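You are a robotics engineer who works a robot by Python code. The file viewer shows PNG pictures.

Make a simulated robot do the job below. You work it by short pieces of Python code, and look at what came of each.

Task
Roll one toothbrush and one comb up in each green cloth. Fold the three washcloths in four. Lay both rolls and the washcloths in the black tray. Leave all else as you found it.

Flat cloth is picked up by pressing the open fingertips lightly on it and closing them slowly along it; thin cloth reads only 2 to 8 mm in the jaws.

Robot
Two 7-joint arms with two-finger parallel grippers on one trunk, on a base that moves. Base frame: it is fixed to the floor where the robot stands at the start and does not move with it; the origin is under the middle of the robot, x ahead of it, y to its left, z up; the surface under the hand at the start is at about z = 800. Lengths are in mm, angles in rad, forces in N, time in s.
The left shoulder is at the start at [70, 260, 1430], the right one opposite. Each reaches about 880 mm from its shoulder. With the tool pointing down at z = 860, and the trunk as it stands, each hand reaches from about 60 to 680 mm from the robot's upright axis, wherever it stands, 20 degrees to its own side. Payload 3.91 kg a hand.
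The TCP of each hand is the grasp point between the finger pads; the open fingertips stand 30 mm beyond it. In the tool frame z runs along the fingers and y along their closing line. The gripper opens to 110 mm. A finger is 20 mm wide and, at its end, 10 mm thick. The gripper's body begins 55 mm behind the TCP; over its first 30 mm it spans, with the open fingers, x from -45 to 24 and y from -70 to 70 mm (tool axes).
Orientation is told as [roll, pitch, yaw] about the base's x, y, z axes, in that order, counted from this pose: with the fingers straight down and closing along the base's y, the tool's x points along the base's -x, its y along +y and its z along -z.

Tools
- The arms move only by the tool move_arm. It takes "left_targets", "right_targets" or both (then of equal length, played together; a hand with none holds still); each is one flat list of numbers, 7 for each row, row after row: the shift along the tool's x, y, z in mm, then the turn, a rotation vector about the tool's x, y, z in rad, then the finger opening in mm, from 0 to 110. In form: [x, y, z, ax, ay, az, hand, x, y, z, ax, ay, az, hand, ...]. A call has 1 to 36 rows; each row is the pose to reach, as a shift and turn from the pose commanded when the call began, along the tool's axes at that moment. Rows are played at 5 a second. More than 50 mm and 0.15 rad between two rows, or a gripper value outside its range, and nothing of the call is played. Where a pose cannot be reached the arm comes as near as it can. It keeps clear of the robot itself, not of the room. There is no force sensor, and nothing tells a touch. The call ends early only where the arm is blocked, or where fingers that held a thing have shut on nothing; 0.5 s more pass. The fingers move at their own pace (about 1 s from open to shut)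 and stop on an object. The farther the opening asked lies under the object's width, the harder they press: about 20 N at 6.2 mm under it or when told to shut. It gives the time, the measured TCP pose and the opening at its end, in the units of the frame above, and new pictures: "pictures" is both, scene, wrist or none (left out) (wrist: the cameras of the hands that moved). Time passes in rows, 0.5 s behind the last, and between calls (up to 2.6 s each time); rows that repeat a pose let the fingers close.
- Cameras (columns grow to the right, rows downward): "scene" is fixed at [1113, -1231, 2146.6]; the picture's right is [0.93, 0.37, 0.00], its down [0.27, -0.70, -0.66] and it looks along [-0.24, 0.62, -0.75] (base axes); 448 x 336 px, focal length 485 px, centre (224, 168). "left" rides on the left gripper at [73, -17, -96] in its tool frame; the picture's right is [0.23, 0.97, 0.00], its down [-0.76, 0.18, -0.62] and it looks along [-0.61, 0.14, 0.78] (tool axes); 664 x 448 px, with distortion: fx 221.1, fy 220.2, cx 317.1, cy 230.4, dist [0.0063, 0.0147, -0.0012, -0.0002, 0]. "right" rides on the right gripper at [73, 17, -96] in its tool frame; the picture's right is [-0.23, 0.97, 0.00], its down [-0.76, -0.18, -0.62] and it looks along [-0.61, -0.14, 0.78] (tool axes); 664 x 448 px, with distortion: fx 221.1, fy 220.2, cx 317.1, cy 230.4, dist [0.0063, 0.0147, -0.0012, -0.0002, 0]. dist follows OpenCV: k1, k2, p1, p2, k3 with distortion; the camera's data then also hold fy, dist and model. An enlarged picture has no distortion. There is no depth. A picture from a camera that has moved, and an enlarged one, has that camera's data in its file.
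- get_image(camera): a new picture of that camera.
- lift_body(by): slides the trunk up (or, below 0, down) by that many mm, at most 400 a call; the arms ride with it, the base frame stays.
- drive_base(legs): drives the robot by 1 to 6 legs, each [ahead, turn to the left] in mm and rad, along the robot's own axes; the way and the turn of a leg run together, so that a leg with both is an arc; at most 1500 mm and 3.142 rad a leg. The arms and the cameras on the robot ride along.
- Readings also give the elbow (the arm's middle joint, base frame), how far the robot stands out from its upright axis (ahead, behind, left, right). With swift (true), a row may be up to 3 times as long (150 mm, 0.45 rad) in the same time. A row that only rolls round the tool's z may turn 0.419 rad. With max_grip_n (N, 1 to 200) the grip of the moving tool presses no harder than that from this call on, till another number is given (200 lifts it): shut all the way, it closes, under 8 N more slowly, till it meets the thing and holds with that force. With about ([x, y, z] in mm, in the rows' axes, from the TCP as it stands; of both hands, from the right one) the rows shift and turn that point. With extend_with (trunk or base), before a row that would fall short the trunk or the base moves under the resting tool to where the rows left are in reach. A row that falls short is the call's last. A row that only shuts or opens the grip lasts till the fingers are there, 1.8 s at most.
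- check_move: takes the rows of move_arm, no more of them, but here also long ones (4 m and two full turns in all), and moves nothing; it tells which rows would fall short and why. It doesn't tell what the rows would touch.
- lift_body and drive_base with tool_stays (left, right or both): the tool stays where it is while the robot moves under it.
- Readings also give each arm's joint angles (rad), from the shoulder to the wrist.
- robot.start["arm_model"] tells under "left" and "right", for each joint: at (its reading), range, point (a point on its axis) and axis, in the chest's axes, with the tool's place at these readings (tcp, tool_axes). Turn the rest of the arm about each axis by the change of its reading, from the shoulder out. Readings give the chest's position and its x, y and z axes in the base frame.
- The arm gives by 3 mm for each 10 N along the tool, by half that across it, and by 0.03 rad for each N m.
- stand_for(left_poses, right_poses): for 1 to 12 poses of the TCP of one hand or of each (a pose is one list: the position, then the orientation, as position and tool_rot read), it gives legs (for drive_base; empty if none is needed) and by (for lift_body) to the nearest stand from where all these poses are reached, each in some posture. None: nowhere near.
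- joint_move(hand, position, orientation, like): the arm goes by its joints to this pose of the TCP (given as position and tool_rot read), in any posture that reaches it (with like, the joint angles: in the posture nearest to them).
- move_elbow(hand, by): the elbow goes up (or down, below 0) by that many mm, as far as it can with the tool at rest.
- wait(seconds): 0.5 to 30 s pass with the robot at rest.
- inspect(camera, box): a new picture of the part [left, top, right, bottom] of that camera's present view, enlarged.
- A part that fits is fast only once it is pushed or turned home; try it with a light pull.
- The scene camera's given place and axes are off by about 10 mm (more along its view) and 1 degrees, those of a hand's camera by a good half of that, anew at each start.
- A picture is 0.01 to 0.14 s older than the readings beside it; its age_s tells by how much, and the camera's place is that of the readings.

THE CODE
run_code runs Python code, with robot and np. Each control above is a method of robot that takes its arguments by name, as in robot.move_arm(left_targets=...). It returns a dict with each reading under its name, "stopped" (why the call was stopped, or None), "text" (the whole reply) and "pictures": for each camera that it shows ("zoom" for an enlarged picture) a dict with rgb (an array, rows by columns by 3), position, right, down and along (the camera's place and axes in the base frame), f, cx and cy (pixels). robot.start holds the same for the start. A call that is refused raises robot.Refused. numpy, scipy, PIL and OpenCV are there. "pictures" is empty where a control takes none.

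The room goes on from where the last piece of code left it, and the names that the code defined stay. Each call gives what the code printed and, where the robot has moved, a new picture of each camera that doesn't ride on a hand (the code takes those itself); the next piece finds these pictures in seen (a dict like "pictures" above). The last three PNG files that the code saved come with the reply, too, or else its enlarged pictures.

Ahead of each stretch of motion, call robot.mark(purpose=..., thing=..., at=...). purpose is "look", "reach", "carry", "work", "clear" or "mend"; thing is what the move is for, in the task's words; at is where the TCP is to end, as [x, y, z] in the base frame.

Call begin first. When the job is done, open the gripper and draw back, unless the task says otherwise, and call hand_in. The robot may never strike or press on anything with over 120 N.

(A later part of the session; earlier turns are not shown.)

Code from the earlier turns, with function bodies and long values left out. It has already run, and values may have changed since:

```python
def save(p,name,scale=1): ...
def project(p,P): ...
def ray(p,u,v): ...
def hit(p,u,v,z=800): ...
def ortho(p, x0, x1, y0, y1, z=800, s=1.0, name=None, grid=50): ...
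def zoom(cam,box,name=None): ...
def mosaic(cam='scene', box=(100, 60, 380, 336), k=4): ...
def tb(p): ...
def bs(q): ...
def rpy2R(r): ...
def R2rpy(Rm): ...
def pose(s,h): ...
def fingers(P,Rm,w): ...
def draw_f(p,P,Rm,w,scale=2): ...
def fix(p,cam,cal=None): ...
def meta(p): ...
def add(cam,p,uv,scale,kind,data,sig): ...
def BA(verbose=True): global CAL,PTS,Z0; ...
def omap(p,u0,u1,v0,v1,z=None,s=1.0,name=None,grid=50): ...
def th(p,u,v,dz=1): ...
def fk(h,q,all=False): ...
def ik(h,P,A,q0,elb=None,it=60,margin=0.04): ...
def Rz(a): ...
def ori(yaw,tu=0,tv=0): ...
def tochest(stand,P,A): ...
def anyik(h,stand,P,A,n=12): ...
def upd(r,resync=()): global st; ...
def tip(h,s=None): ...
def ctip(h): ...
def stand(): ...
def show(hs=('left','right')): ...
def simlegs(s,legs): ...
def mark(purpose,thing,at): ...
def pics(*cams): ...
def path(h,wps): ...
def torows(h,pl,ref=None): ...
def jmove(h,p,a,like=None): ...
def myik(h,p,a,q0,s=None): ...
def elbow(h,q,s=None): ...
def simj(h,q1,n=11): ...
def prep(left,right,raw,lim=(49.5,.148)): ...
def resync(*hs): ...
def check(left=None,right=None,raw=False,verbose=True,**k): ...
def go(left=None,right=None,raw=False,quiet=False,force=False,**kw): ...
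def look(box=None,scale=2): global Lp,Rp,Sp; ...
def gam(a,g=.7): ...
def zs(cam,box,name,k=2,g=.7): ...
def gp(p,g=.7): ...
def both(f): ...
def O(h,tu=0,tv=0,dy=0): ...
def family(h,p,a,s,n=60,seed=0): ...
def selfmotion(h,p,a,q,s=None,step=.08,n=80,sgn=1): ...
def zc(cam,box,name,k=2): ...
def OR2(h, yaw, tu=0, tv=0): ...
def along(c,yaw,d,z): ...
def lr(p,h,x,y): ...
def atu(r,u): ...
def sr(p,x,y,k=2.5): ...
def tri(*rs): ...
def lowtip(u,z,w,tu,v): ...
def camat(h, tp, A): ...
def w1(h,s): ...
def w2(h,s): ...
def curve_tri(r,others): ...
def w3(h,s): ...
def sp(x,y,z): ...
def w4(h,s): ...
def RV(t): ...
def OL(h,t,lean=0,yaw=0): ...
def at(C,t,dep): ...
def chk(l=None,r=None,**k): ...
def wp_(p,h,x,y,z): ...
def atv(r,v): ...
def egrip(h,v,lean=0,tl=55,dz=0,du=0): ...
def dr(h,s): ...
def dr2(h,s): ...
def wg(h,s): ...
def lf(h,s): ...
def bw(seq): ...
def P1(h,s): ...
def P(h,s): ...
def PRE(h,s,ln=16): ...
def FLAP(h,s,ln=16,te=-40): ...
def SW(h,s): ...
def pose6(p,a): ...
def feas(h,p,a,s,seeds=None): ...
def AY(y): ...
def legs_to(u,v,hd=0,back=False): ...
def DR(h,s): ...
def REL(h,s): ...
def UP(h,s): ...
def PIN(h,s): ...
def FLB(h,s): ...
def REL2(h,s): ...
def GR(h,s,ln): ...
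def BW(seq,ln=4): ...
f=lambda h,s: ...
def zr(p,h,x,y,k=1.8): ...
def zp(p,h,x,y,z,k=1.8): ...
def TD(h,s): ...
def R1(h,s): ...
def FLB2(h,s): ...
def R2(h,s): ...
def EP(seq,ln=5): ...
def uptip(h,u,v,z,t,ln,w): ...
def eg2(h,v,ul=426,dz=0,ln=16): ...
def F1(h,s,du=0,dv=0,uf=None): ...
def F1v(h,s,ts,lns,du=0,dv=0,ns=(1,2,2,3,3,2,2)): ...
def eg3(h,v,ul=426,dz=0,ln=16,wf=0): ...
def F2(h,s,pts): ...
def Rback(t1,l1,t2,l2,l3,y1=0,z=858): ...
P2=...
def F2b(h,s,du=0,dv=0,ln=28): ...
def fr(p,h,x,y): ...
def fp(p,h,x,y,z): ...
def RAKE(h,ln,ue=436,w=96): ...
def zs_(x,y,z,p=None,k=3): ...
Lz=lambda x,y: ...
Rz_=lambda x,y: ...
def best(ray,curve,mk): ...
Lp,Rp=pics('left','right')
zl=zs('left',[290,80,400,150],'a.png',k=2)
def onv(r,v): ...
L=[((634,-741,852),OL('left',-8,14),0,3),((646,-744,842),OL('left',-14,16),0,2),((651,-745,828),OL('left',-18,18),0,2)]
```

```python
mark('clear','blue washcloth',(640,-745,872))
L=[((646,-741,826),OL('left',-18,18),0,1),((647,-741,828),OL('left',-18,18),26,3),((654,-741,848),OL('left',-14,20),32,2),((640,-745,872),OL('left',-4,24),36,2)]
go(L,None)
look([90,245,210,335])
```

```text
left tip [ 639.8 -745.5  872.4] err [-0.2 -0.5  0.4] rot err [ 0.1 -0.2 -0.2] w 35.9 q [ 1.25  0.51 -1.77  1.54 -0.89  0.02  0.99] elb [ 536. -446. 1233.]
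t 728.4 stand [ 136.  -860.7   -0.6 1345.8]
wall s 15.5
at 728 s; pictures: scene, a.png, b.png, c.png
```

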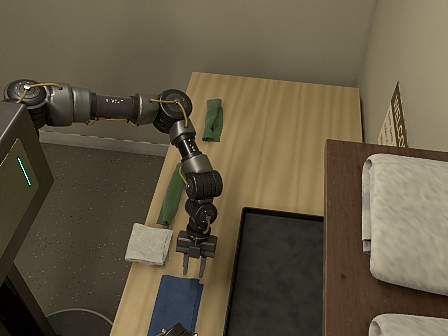

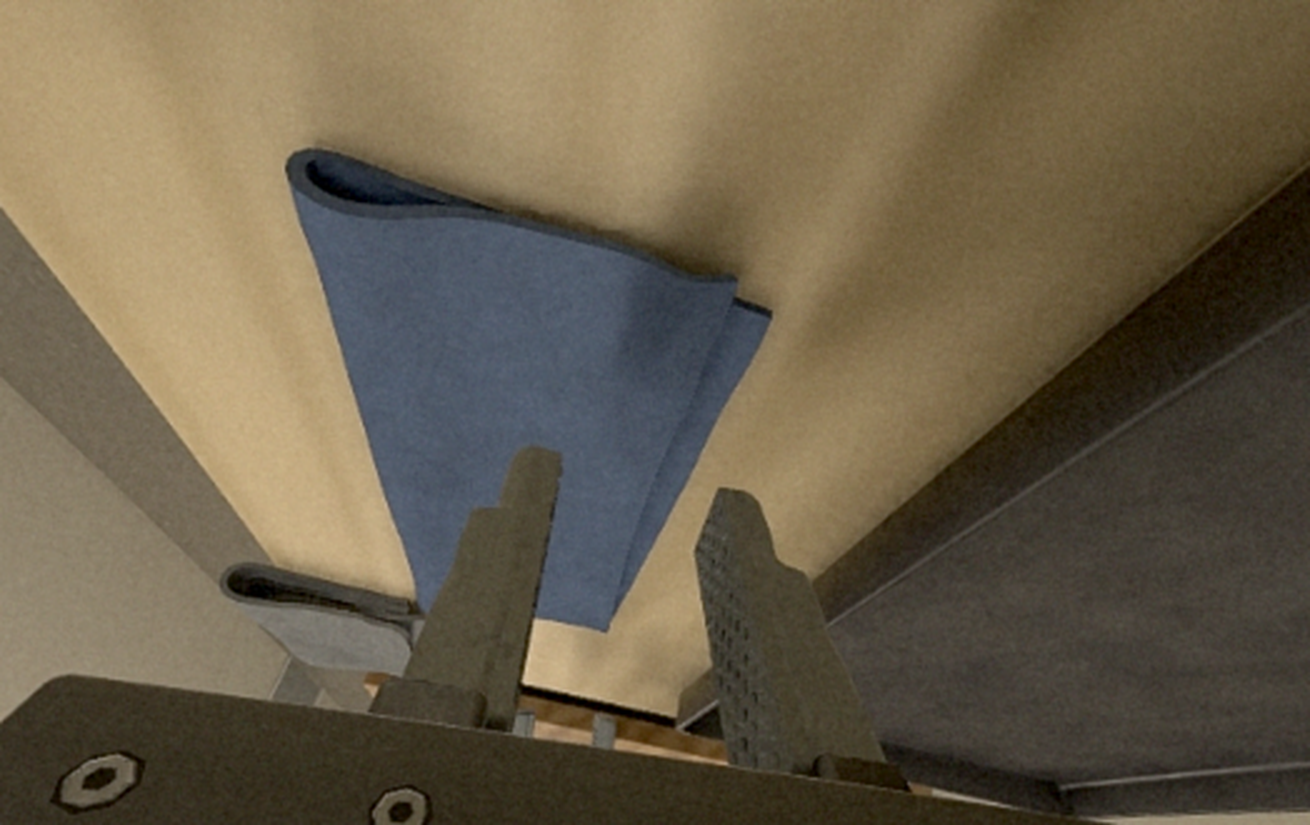

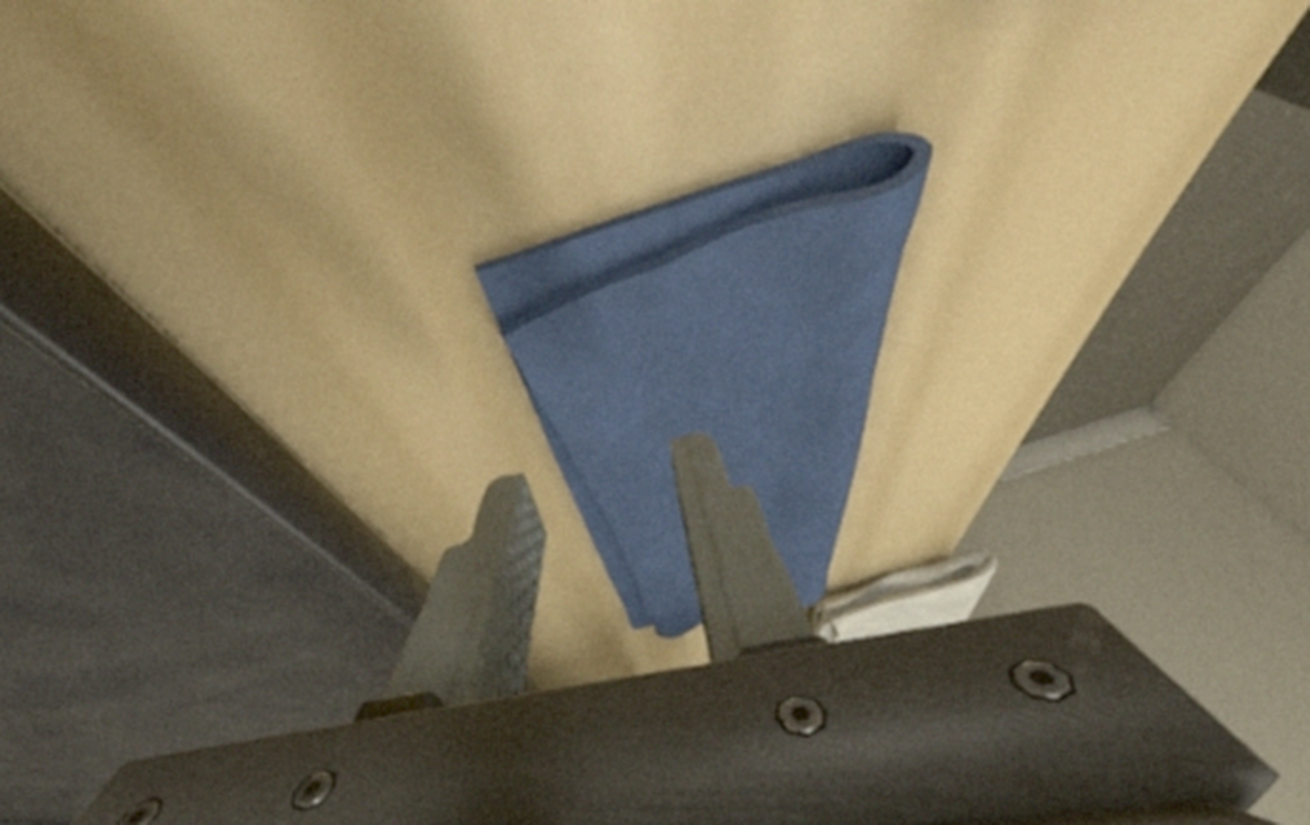

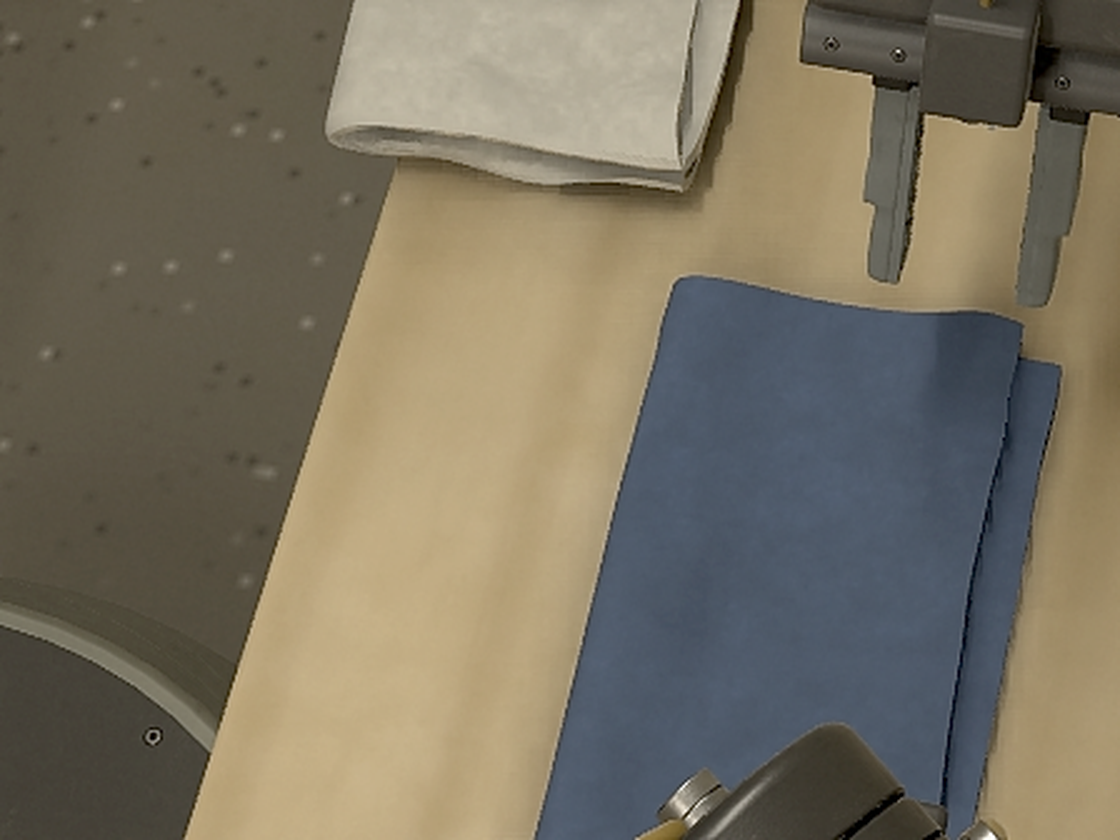

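```python
vc=-860
R=[((630,vc-60,862),OL('right',0,12,-40),80,5),((603,vc,832),OL('right',0,0,-90),110,6),((603,vc,812),OL('right',0,0,-90),110,1),((603,vc,804.5),OL('right',0,0,-90),110,2)]
L=[((540,vc+135,886),OL('left',18,30),40,5),((430,vc+110,868),OL('left',45,30),44,6),((410,vc+95,852),OL('left',50,29),46,1),((392,vc+75,835),OL('left',54,28),46,2)]
ys=np.linspace(0,93,7)[1:]
R+=[((603-69*y/93,vc,804.5),OL('right',0,0,y-90),110,3) for y in ys]
L+=[((392-8*y/93,vc+75-32*y/93,835-15*y/93),OL('left',55,28),46,3) for y in ys]
print(chk(L,R))
mark('work','blue washcloth',(534,vc,804.5))
go(L,R)
look([90,245,210,335])
```

```text
(True, '36 rows: every row is in reach')
left tip [ 383.3 -816.9  820.1] err [-0.7  0.1  0.1] rot err [ 0.1  0.2 -0. ] w 46.0 q [-0.06  0.51 -1.65  1.96  1.06 -0.39 -1.2 ] elb [ 186. -445. 1000.]
right tip [ 533.7 -859.5  806.7] err [-0.3  0.5  2.2] rot err [ 0.  -0.3 -0.5] w 110.0 q [ 1.24 -0.08 -2.05  1.48 -1.1  -0.29  1.52] elb [  554. -1067.  1211.]
t 735.9 stand [ 135.4 -860.5   -0.6 1345.2]
wall s 20.1
at 736 s; pictures: scene, a.png, b.png, c.png
```

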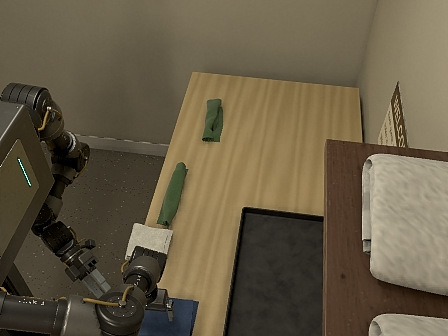

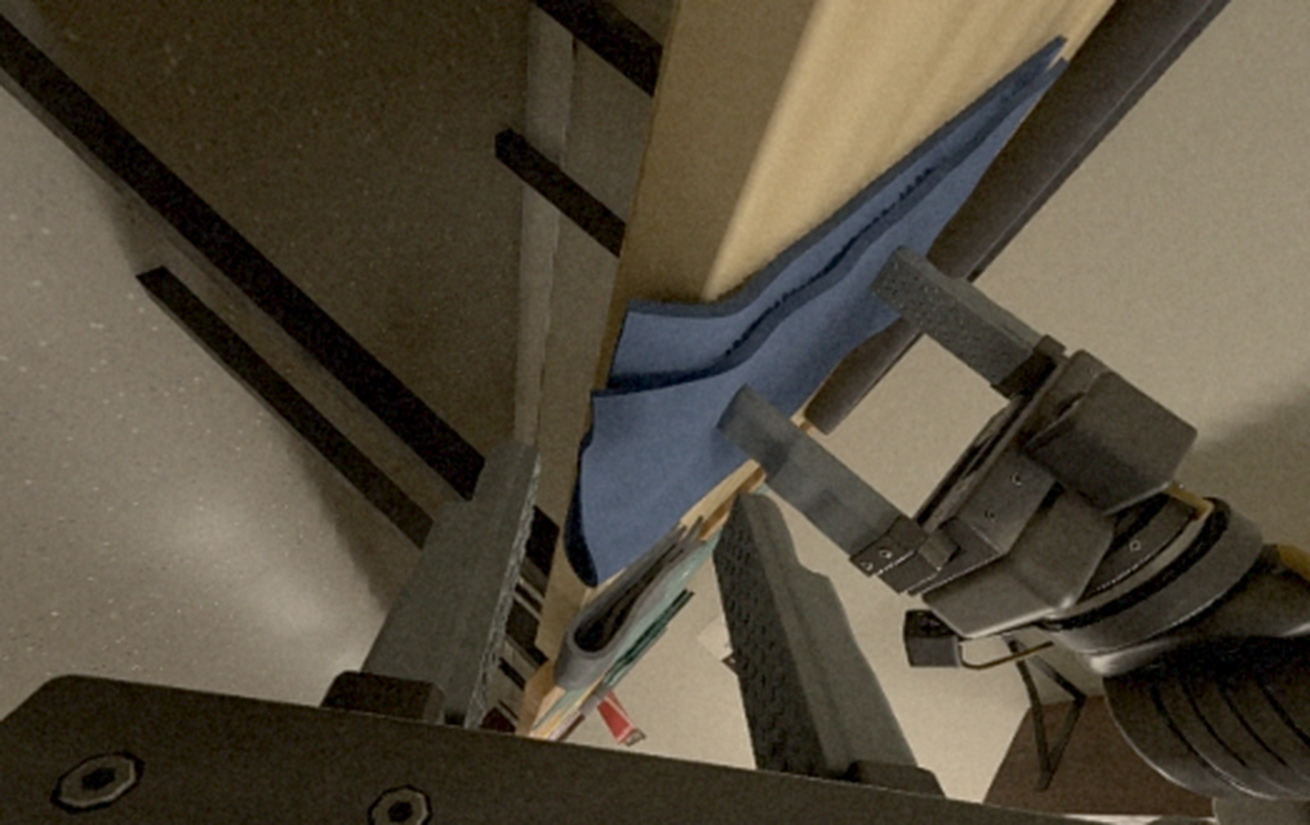

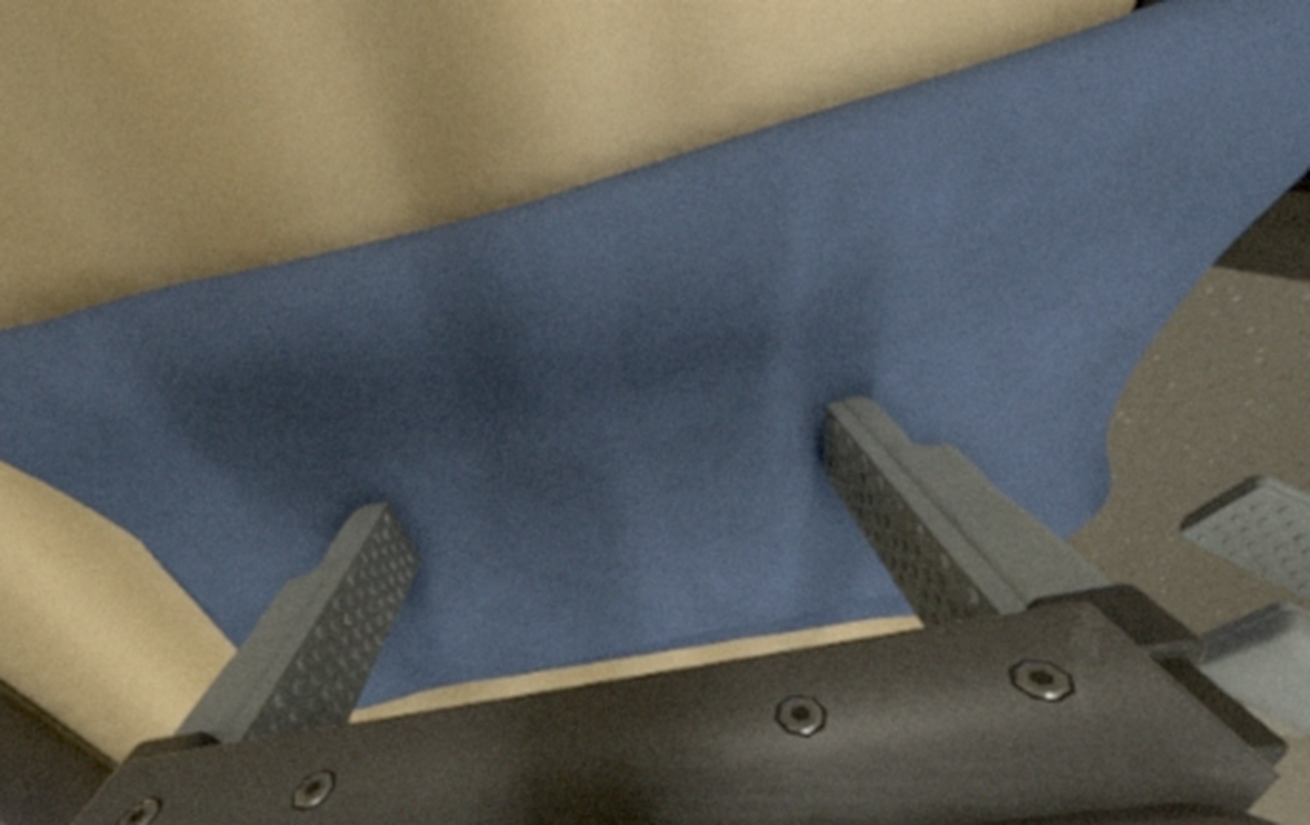

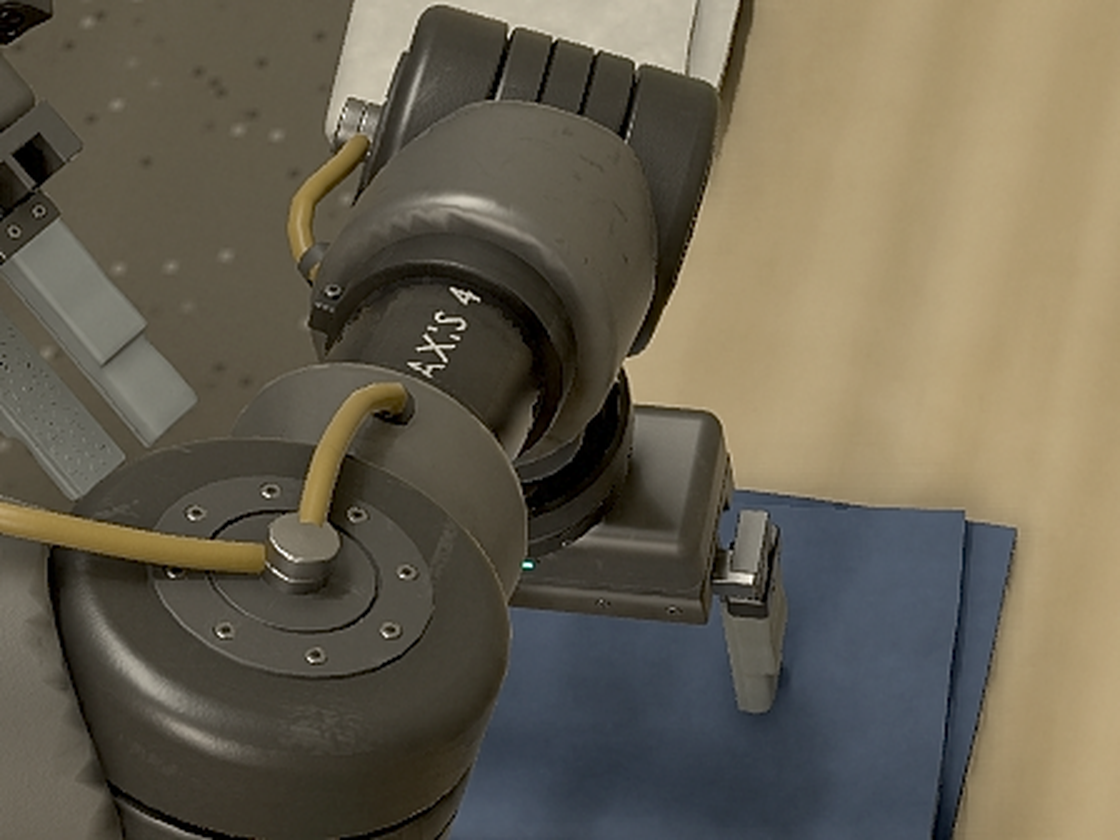

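```python
print('far low',sp(1015,528,803.5),sp(952,835,803.5),'far top',sp(964,512,807.5),sp(937,835,807.5),'side',sp(738,490,803.5))
print('fold side',wp_(Rp,'right',0,330,812),wp_(Rp,'right',600,180,812),wp_(Rp,'right',1130,10,812))
print('near end',[wp_(Rp,'right',*p,800) for p in ((1300,180),(1210,270),(1115,410),(1108,500))])
print('L side',wp_(Lp,'left',715,305,802),wp_(Lp,'left',900,170,802),wp_(Lp,'left',1062,40,802))
for p in ((628,303),(594,392)): print([onv(lr(Lp,'left',*p),v) for v in (-795,-808)])
```

```text
far low [ 664.1 -793.5  803.5] [ 662.9 -895.9  803.5] far top [ 647.4 -792.4  807.5] [ 658.8 -898.2  807.5] side [ 573.4 -793.6  803.5]
fold side [ 642.9 -919.1  812. ] [ 521.3 -922.6  812. ] [ 439.7 -925.8  812. ]
near end [array([ 392.3, -894.2,  800. ]), array([ 400.3, -881.5,  800. ]), array([ 407.6, -852.9,  800. ]), array([ 400.1, -825.7,  800. ])]
L side [ 425.8 -791.9  802. ] [ 524.2 -793.9  802. ] [ 653. -791.  802.]
[array([ 411.8, -795. ,  787.1]), array([ 425.3, -808. ,  778.8])]
[array([ 386.1, -795. ,  800. ]), array([ 395.9, -808. ,  793.6])]
at 736 s; pictures: none, as the robot has not moved
```

```python
vc=-860; VG={'left':-821,'right':-901}
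f=lambda h,u,z,w,t=55,ln=28:(lowtip(u,z,w,t,VG[h]),OL(h,t,ln),w)
R=[((532,vc-2,832),OL('right',0,6,5),104,2),((490,vc-28,860),OL('right',10,28,10),70,4),((420,vc-46,860),OL('right',35,32,5),56,4),((380,vc-43,822),OL('right',55,28),56,4),f('right',374,776,58)+(2,)]
L=[((384,-817,820),OL('left',55,28),46,2),((384,-817,820),OL('left',55,28),46,4),((384,-818,818),OL('left',55,28),50,4),((384,-820,812),OL('left',55,28),56,4),f('left',374,776,58)+(2,)]
print(chk(L,R))
mark('reach','blue washcloth',(424,vc,805))
go(L,R)
look([90,245,210,335])
```

```text
(True, '16 rows: every row is in reach')
left tip [ 390.6 -821.2  799.7] err [-0.  -0.2 -0. ] rot err [-0.1 -0.  -0. ] w 56.9 q [-0.03  0.48 -1.66  1.87  1.03 -0.37 -1.11] elb [ 195. -452.  997.]
right tip [ 390.2 -901.2  799.9] err [-0.4 -0.2  0.2] rot err [-0.1 -0.2  0. ] w 56.4 q [ 0.1   0.47 -1.86  1.85  1.16 -0.43 -1.06] elb [  227. -1266.   995.]
t 739.7 stand [ 135.7 -860.4   -0.6 1345.2]
wall s 5.4
at 740 s; pictures: scene, a.png, b.png, c.png
```

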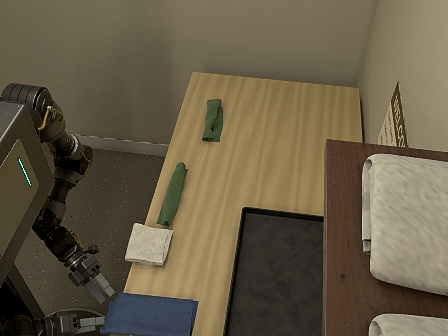

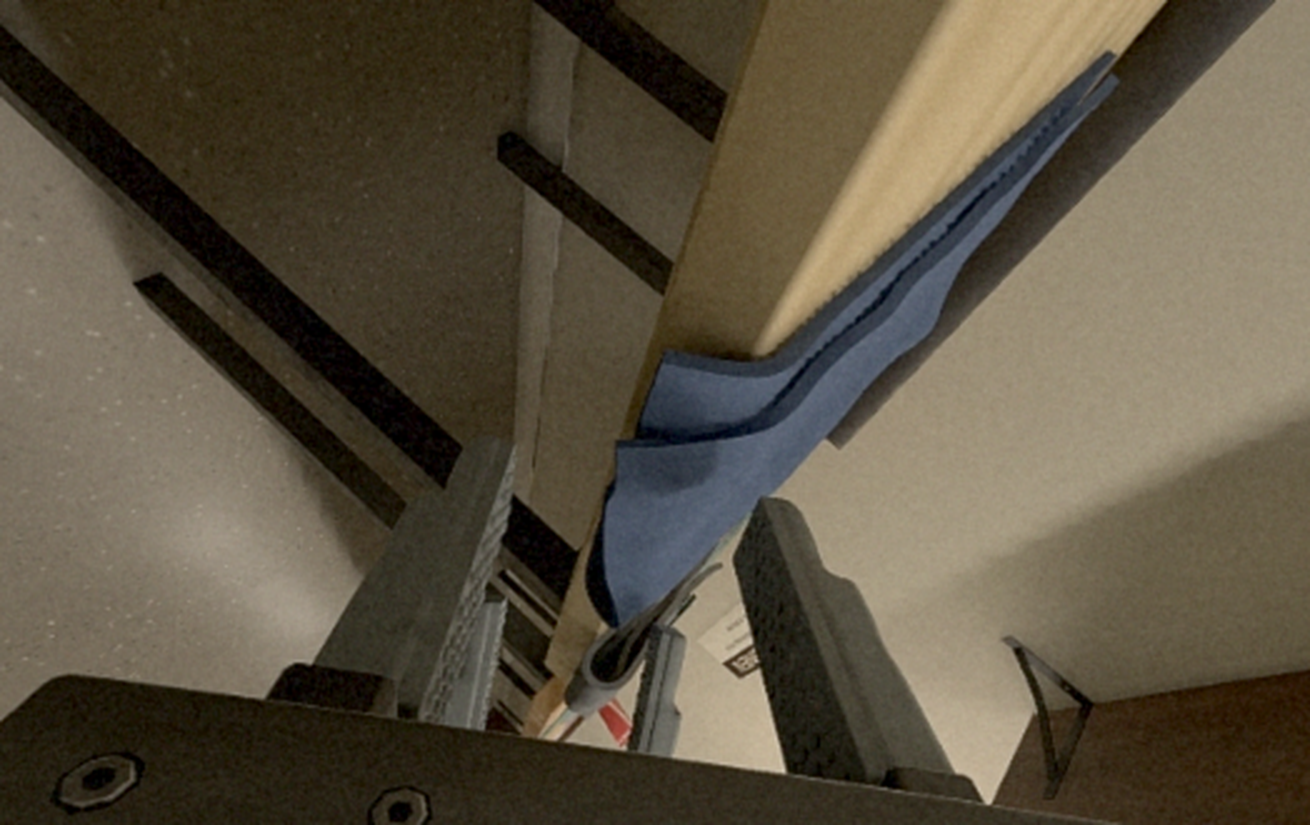

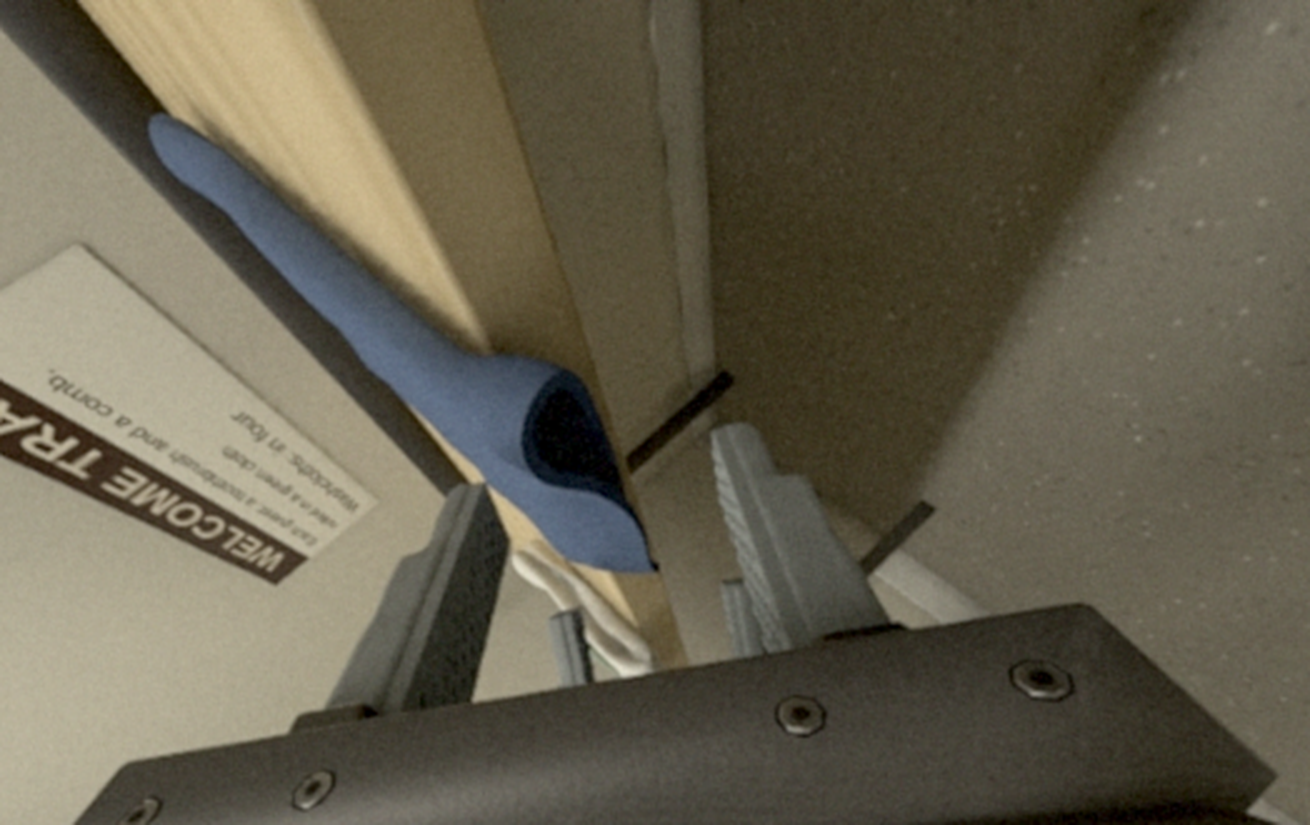

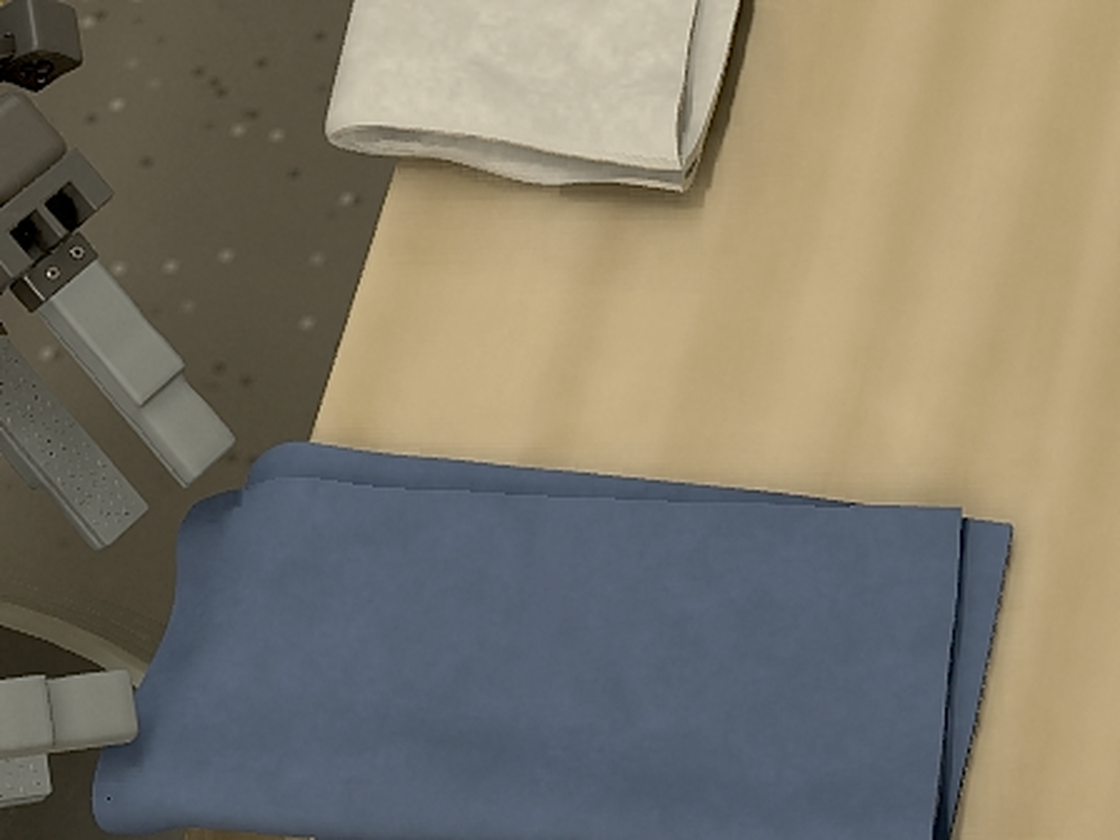

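```python
print('top corner',tri(lr(Lp,'left',617,443),lr(Rp,'right',656,570)))
print('low corner',[onv(lr(Lp,'left',666,351),v) for v in (-790,-793,-797)])
print('R loop low',[onv(lr(Rp,'right',565,370),v) for v in (-920,-925)],'top',[onv(lr(Rp,'right',535,470),v) for v in (-905,-915)])
print('far',sp(1012,525,803.5),sp(950,835,803.5),sp(961,510,807.5),sp(935,835,807.5))
```

```text
top corner (array([ 399. , -814.9,  787.5]), [1.6, 1.6])
low corner [array([ 406. , -790. ,  786.3]), array([ 409. , -793. ,  784.9]), array([ 413. , -797. ,  783.1])]
R loop low [array([ 411.2, -920. ,  789.4]), array([ 406.3, -925. ,  791.5])] top [array([ 406.1, -905. ,  809.8]), array([ 398.1, -915. ,  811.7])]
far [ 662.9 -792.6  803.5] [ 662.3 -896.   803.5] [ 646.3 -791.9  807.5] [ 658.2 -898.3  807.5]
at 740 s; pictures: none, as the robot has not moved
```

```python
VG={'left':-823,'right':-901}
L,R=both(lambda h,s:[f(h,396,761,74)+(2,),f(h,421,764,74)+(2,),f(h,424,780,48)+(2,),f(h,424,792,28)+(1,),f(h,424,798,16)+(1,),f(h,424,804.5,0)+(2,),f(h,424,805,0)+(1,)])
print(chk(L,R))
go(L,R,max_grip_n=14)
look([90,245,210,335])
```

```text
(True, '11 rows: every row is in reach')
left tip [ 423.3 -823.2  805.4] err [-0.7 -0.2  0.4] rot err [-0.   0.1 -0.1] w 11.2 q [ 0.02  0.49 -1.62  1.88  0.97 -0.43 -1.08] elb [ 215. -450.  997.]
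right tip [ 423.4 -901.2  805.5] err [-0.6 -0.2  0.5] rot err [-0.1 -0.2  0. ] w 11.7 q [ 0.17  0.48 -1.84  1.86  1.11 -0.48 -1.02] elb [  251. -1268.   999.]
t 742.4 stand [ 135.7 -860.5   -0.6 1345.8]
wall s 8.3
at 743 s; pictures: scene, a.png, b.png, c.png
```

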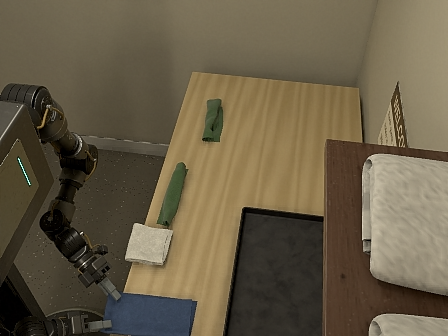

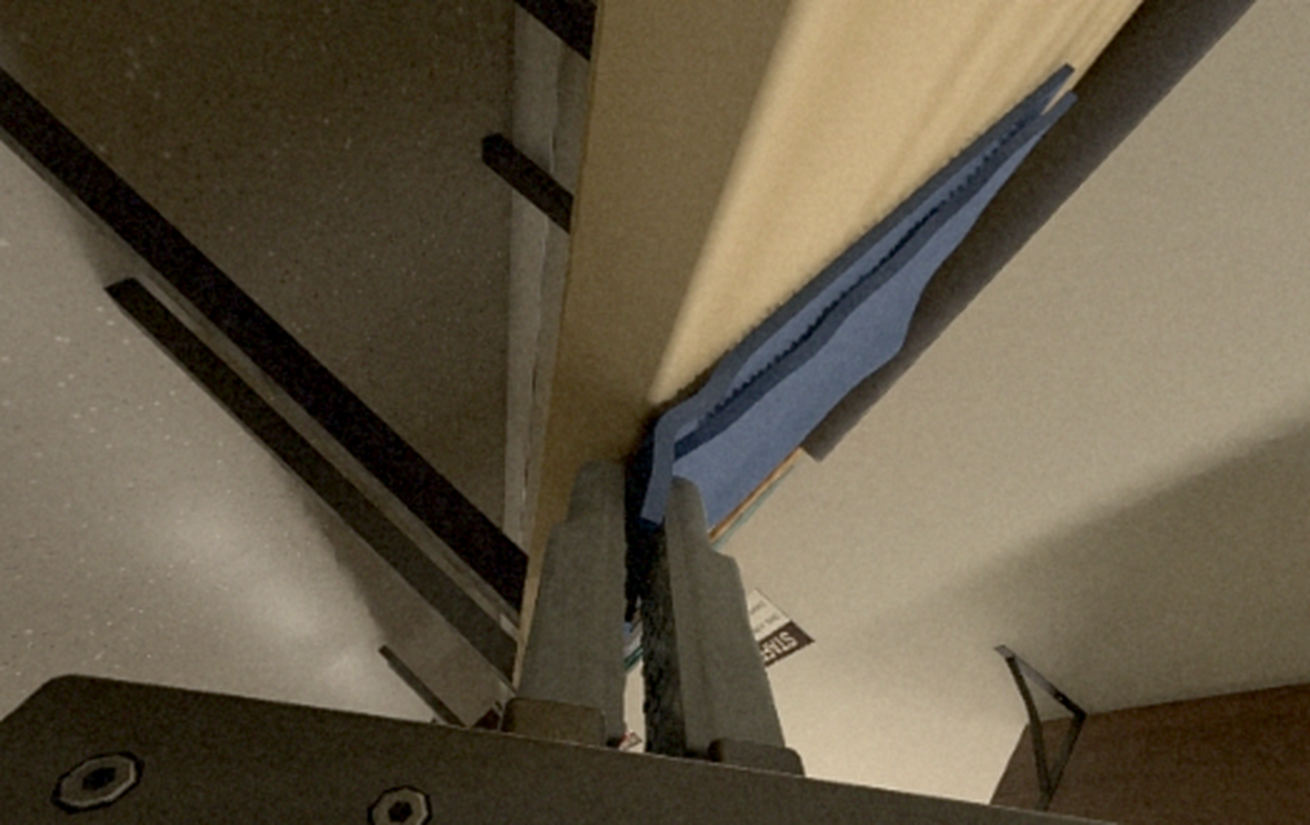

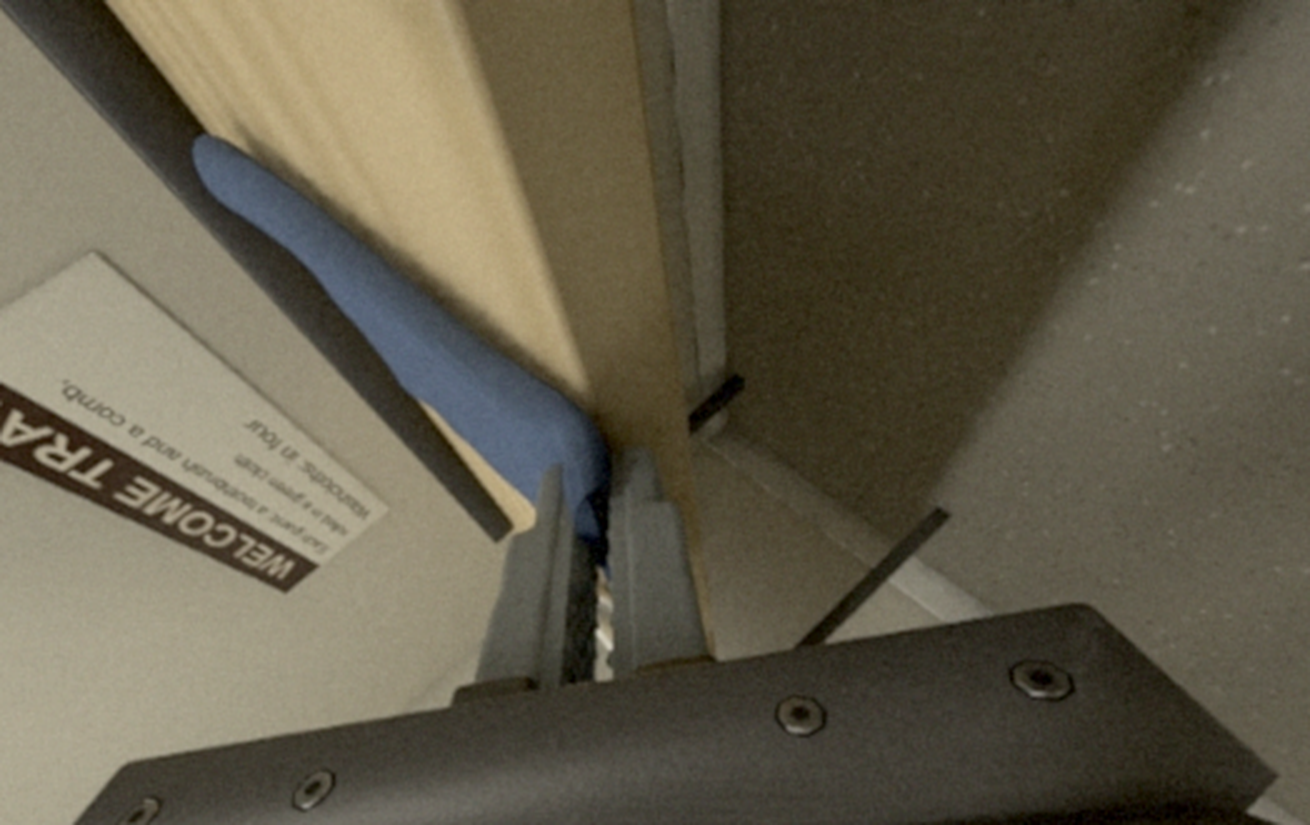

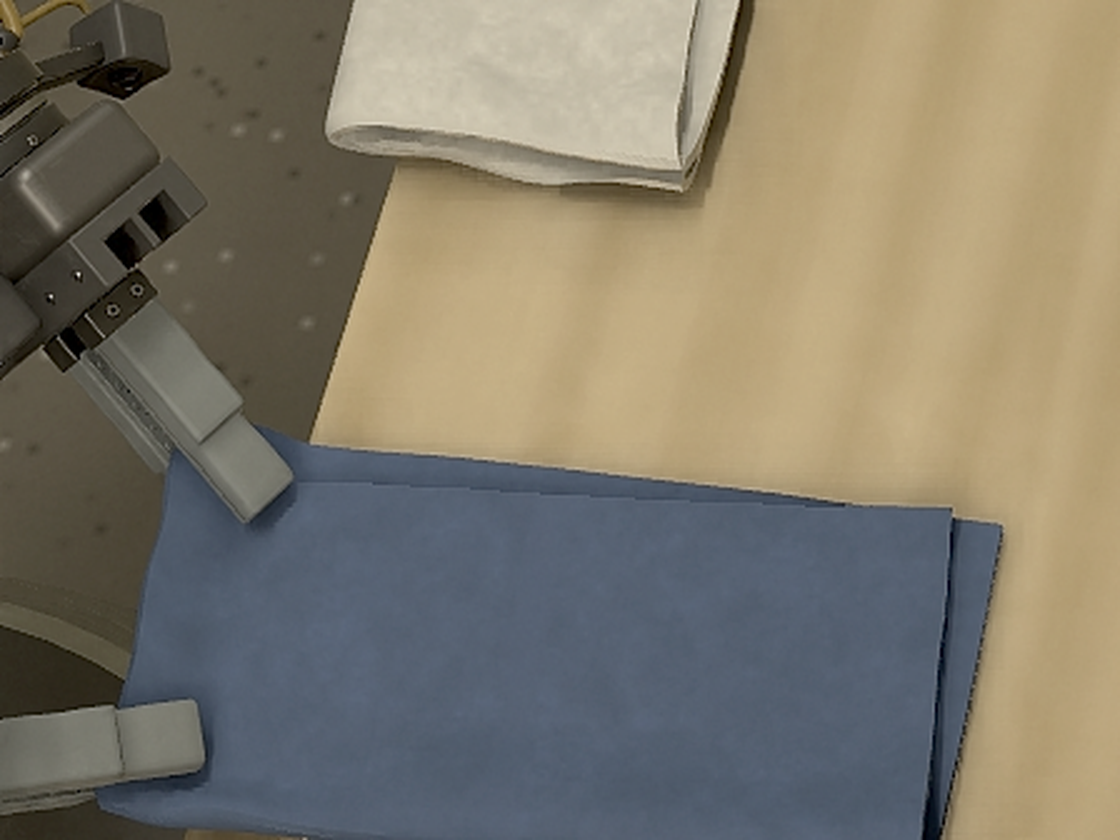

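```python
r=robot.get_image(camera='left'); print({k:v for k,v in r.items() if 'width' in k or k=='time'}, r['text'][:300])
zl=zs('left',[280,150,390,250],'a.png',k=1.6)
zr_=zs('right',[250,150,360,250],'b.png',k=1.6)
print(P2)
print('far',sp(1002,526,803.5),sp(941,835,803.5),sp(951,510,807.5),sp(924,835,807.5))
```

```text
{} taken
[(428, 814, 54, 1, 0), (444, 838, 48, 2, 0.1), (477, 873, 36, 2, 0.3), (524, 894, 20, 3, 0.5), (575, 886, 3, 3, 0.75), (614, 857, -12, 2, 1), (631, 829, -20, 2, 1)]
far [ 659.8 -793.4  803.5] [ 659.6 -896.4  803.5] [ 643.1 -792.4  807.5] [ 654.9 -898.8  807.5]
at 743 s; pictures: a.png, b.png
```

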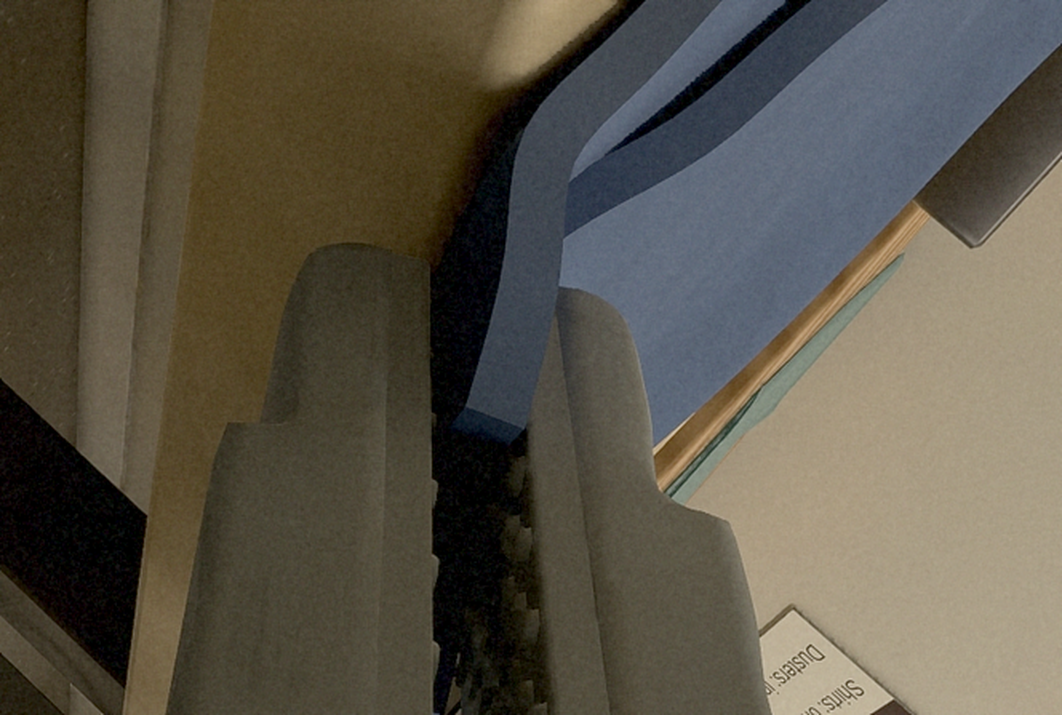

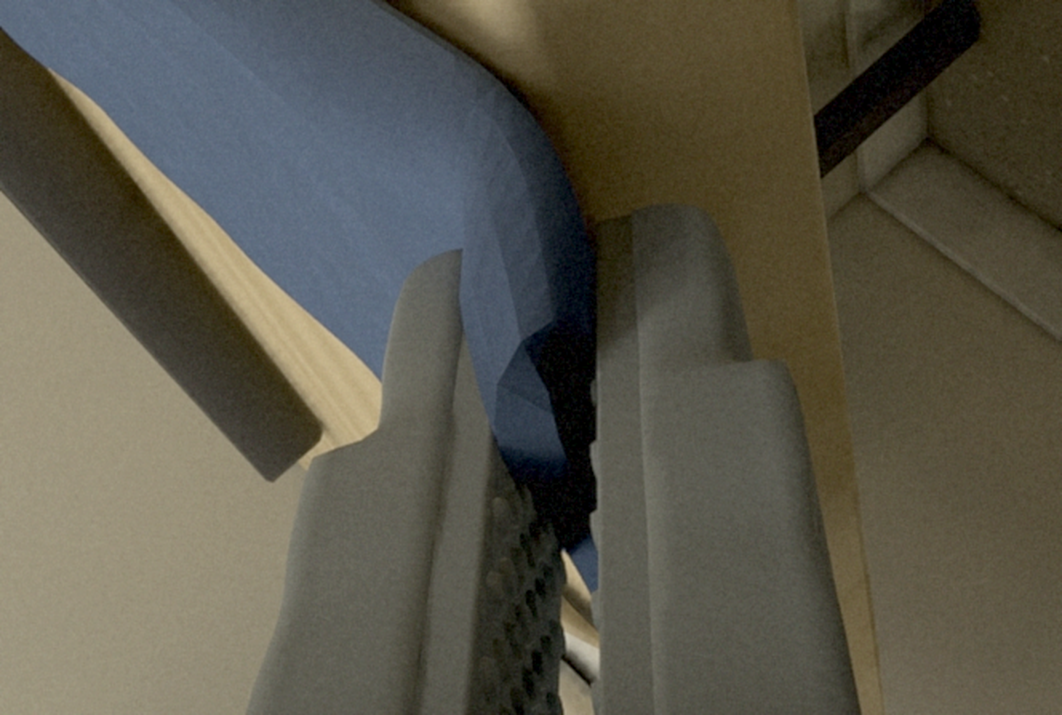

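```python
L,R=both(lambda h,s:[f(h,424,805.5,0)+(2,)]+F2b(h,s,du=-4,dv=1))
print(chk(L,R))
mark('work','blue washcloth',(627,vc,829))
go(L,R)
look([90,245,210,335])
```

```text
(True, '17 rows: every row is in reach')
left tip [ 626.6 -821.7  828.9] err [-0.4  0.3 -0.1] rot err [-0.2 -0.  -0.2] w 5.5 q [ 1.09  0.22 -1.57  1.01 -1.12  0.25  0.82] elb [ 541. -549. 1170.]
right tip [ 626.6 -899.7  828.5] err [-0.4  0.3 -0.5] rot err [ 0.  -0.   0.1] w 6.0 q [ 1.16  0.2  -1.77  1.04 -0.98  0.37  0.92] elb [  546. -1170.  1190.]
t 746.9 stand [ 136.3 -860.3   -0.6 1345.2]
wall s 16.0
at 747 s; pictures: scene, a.png, b.png, c.png
```

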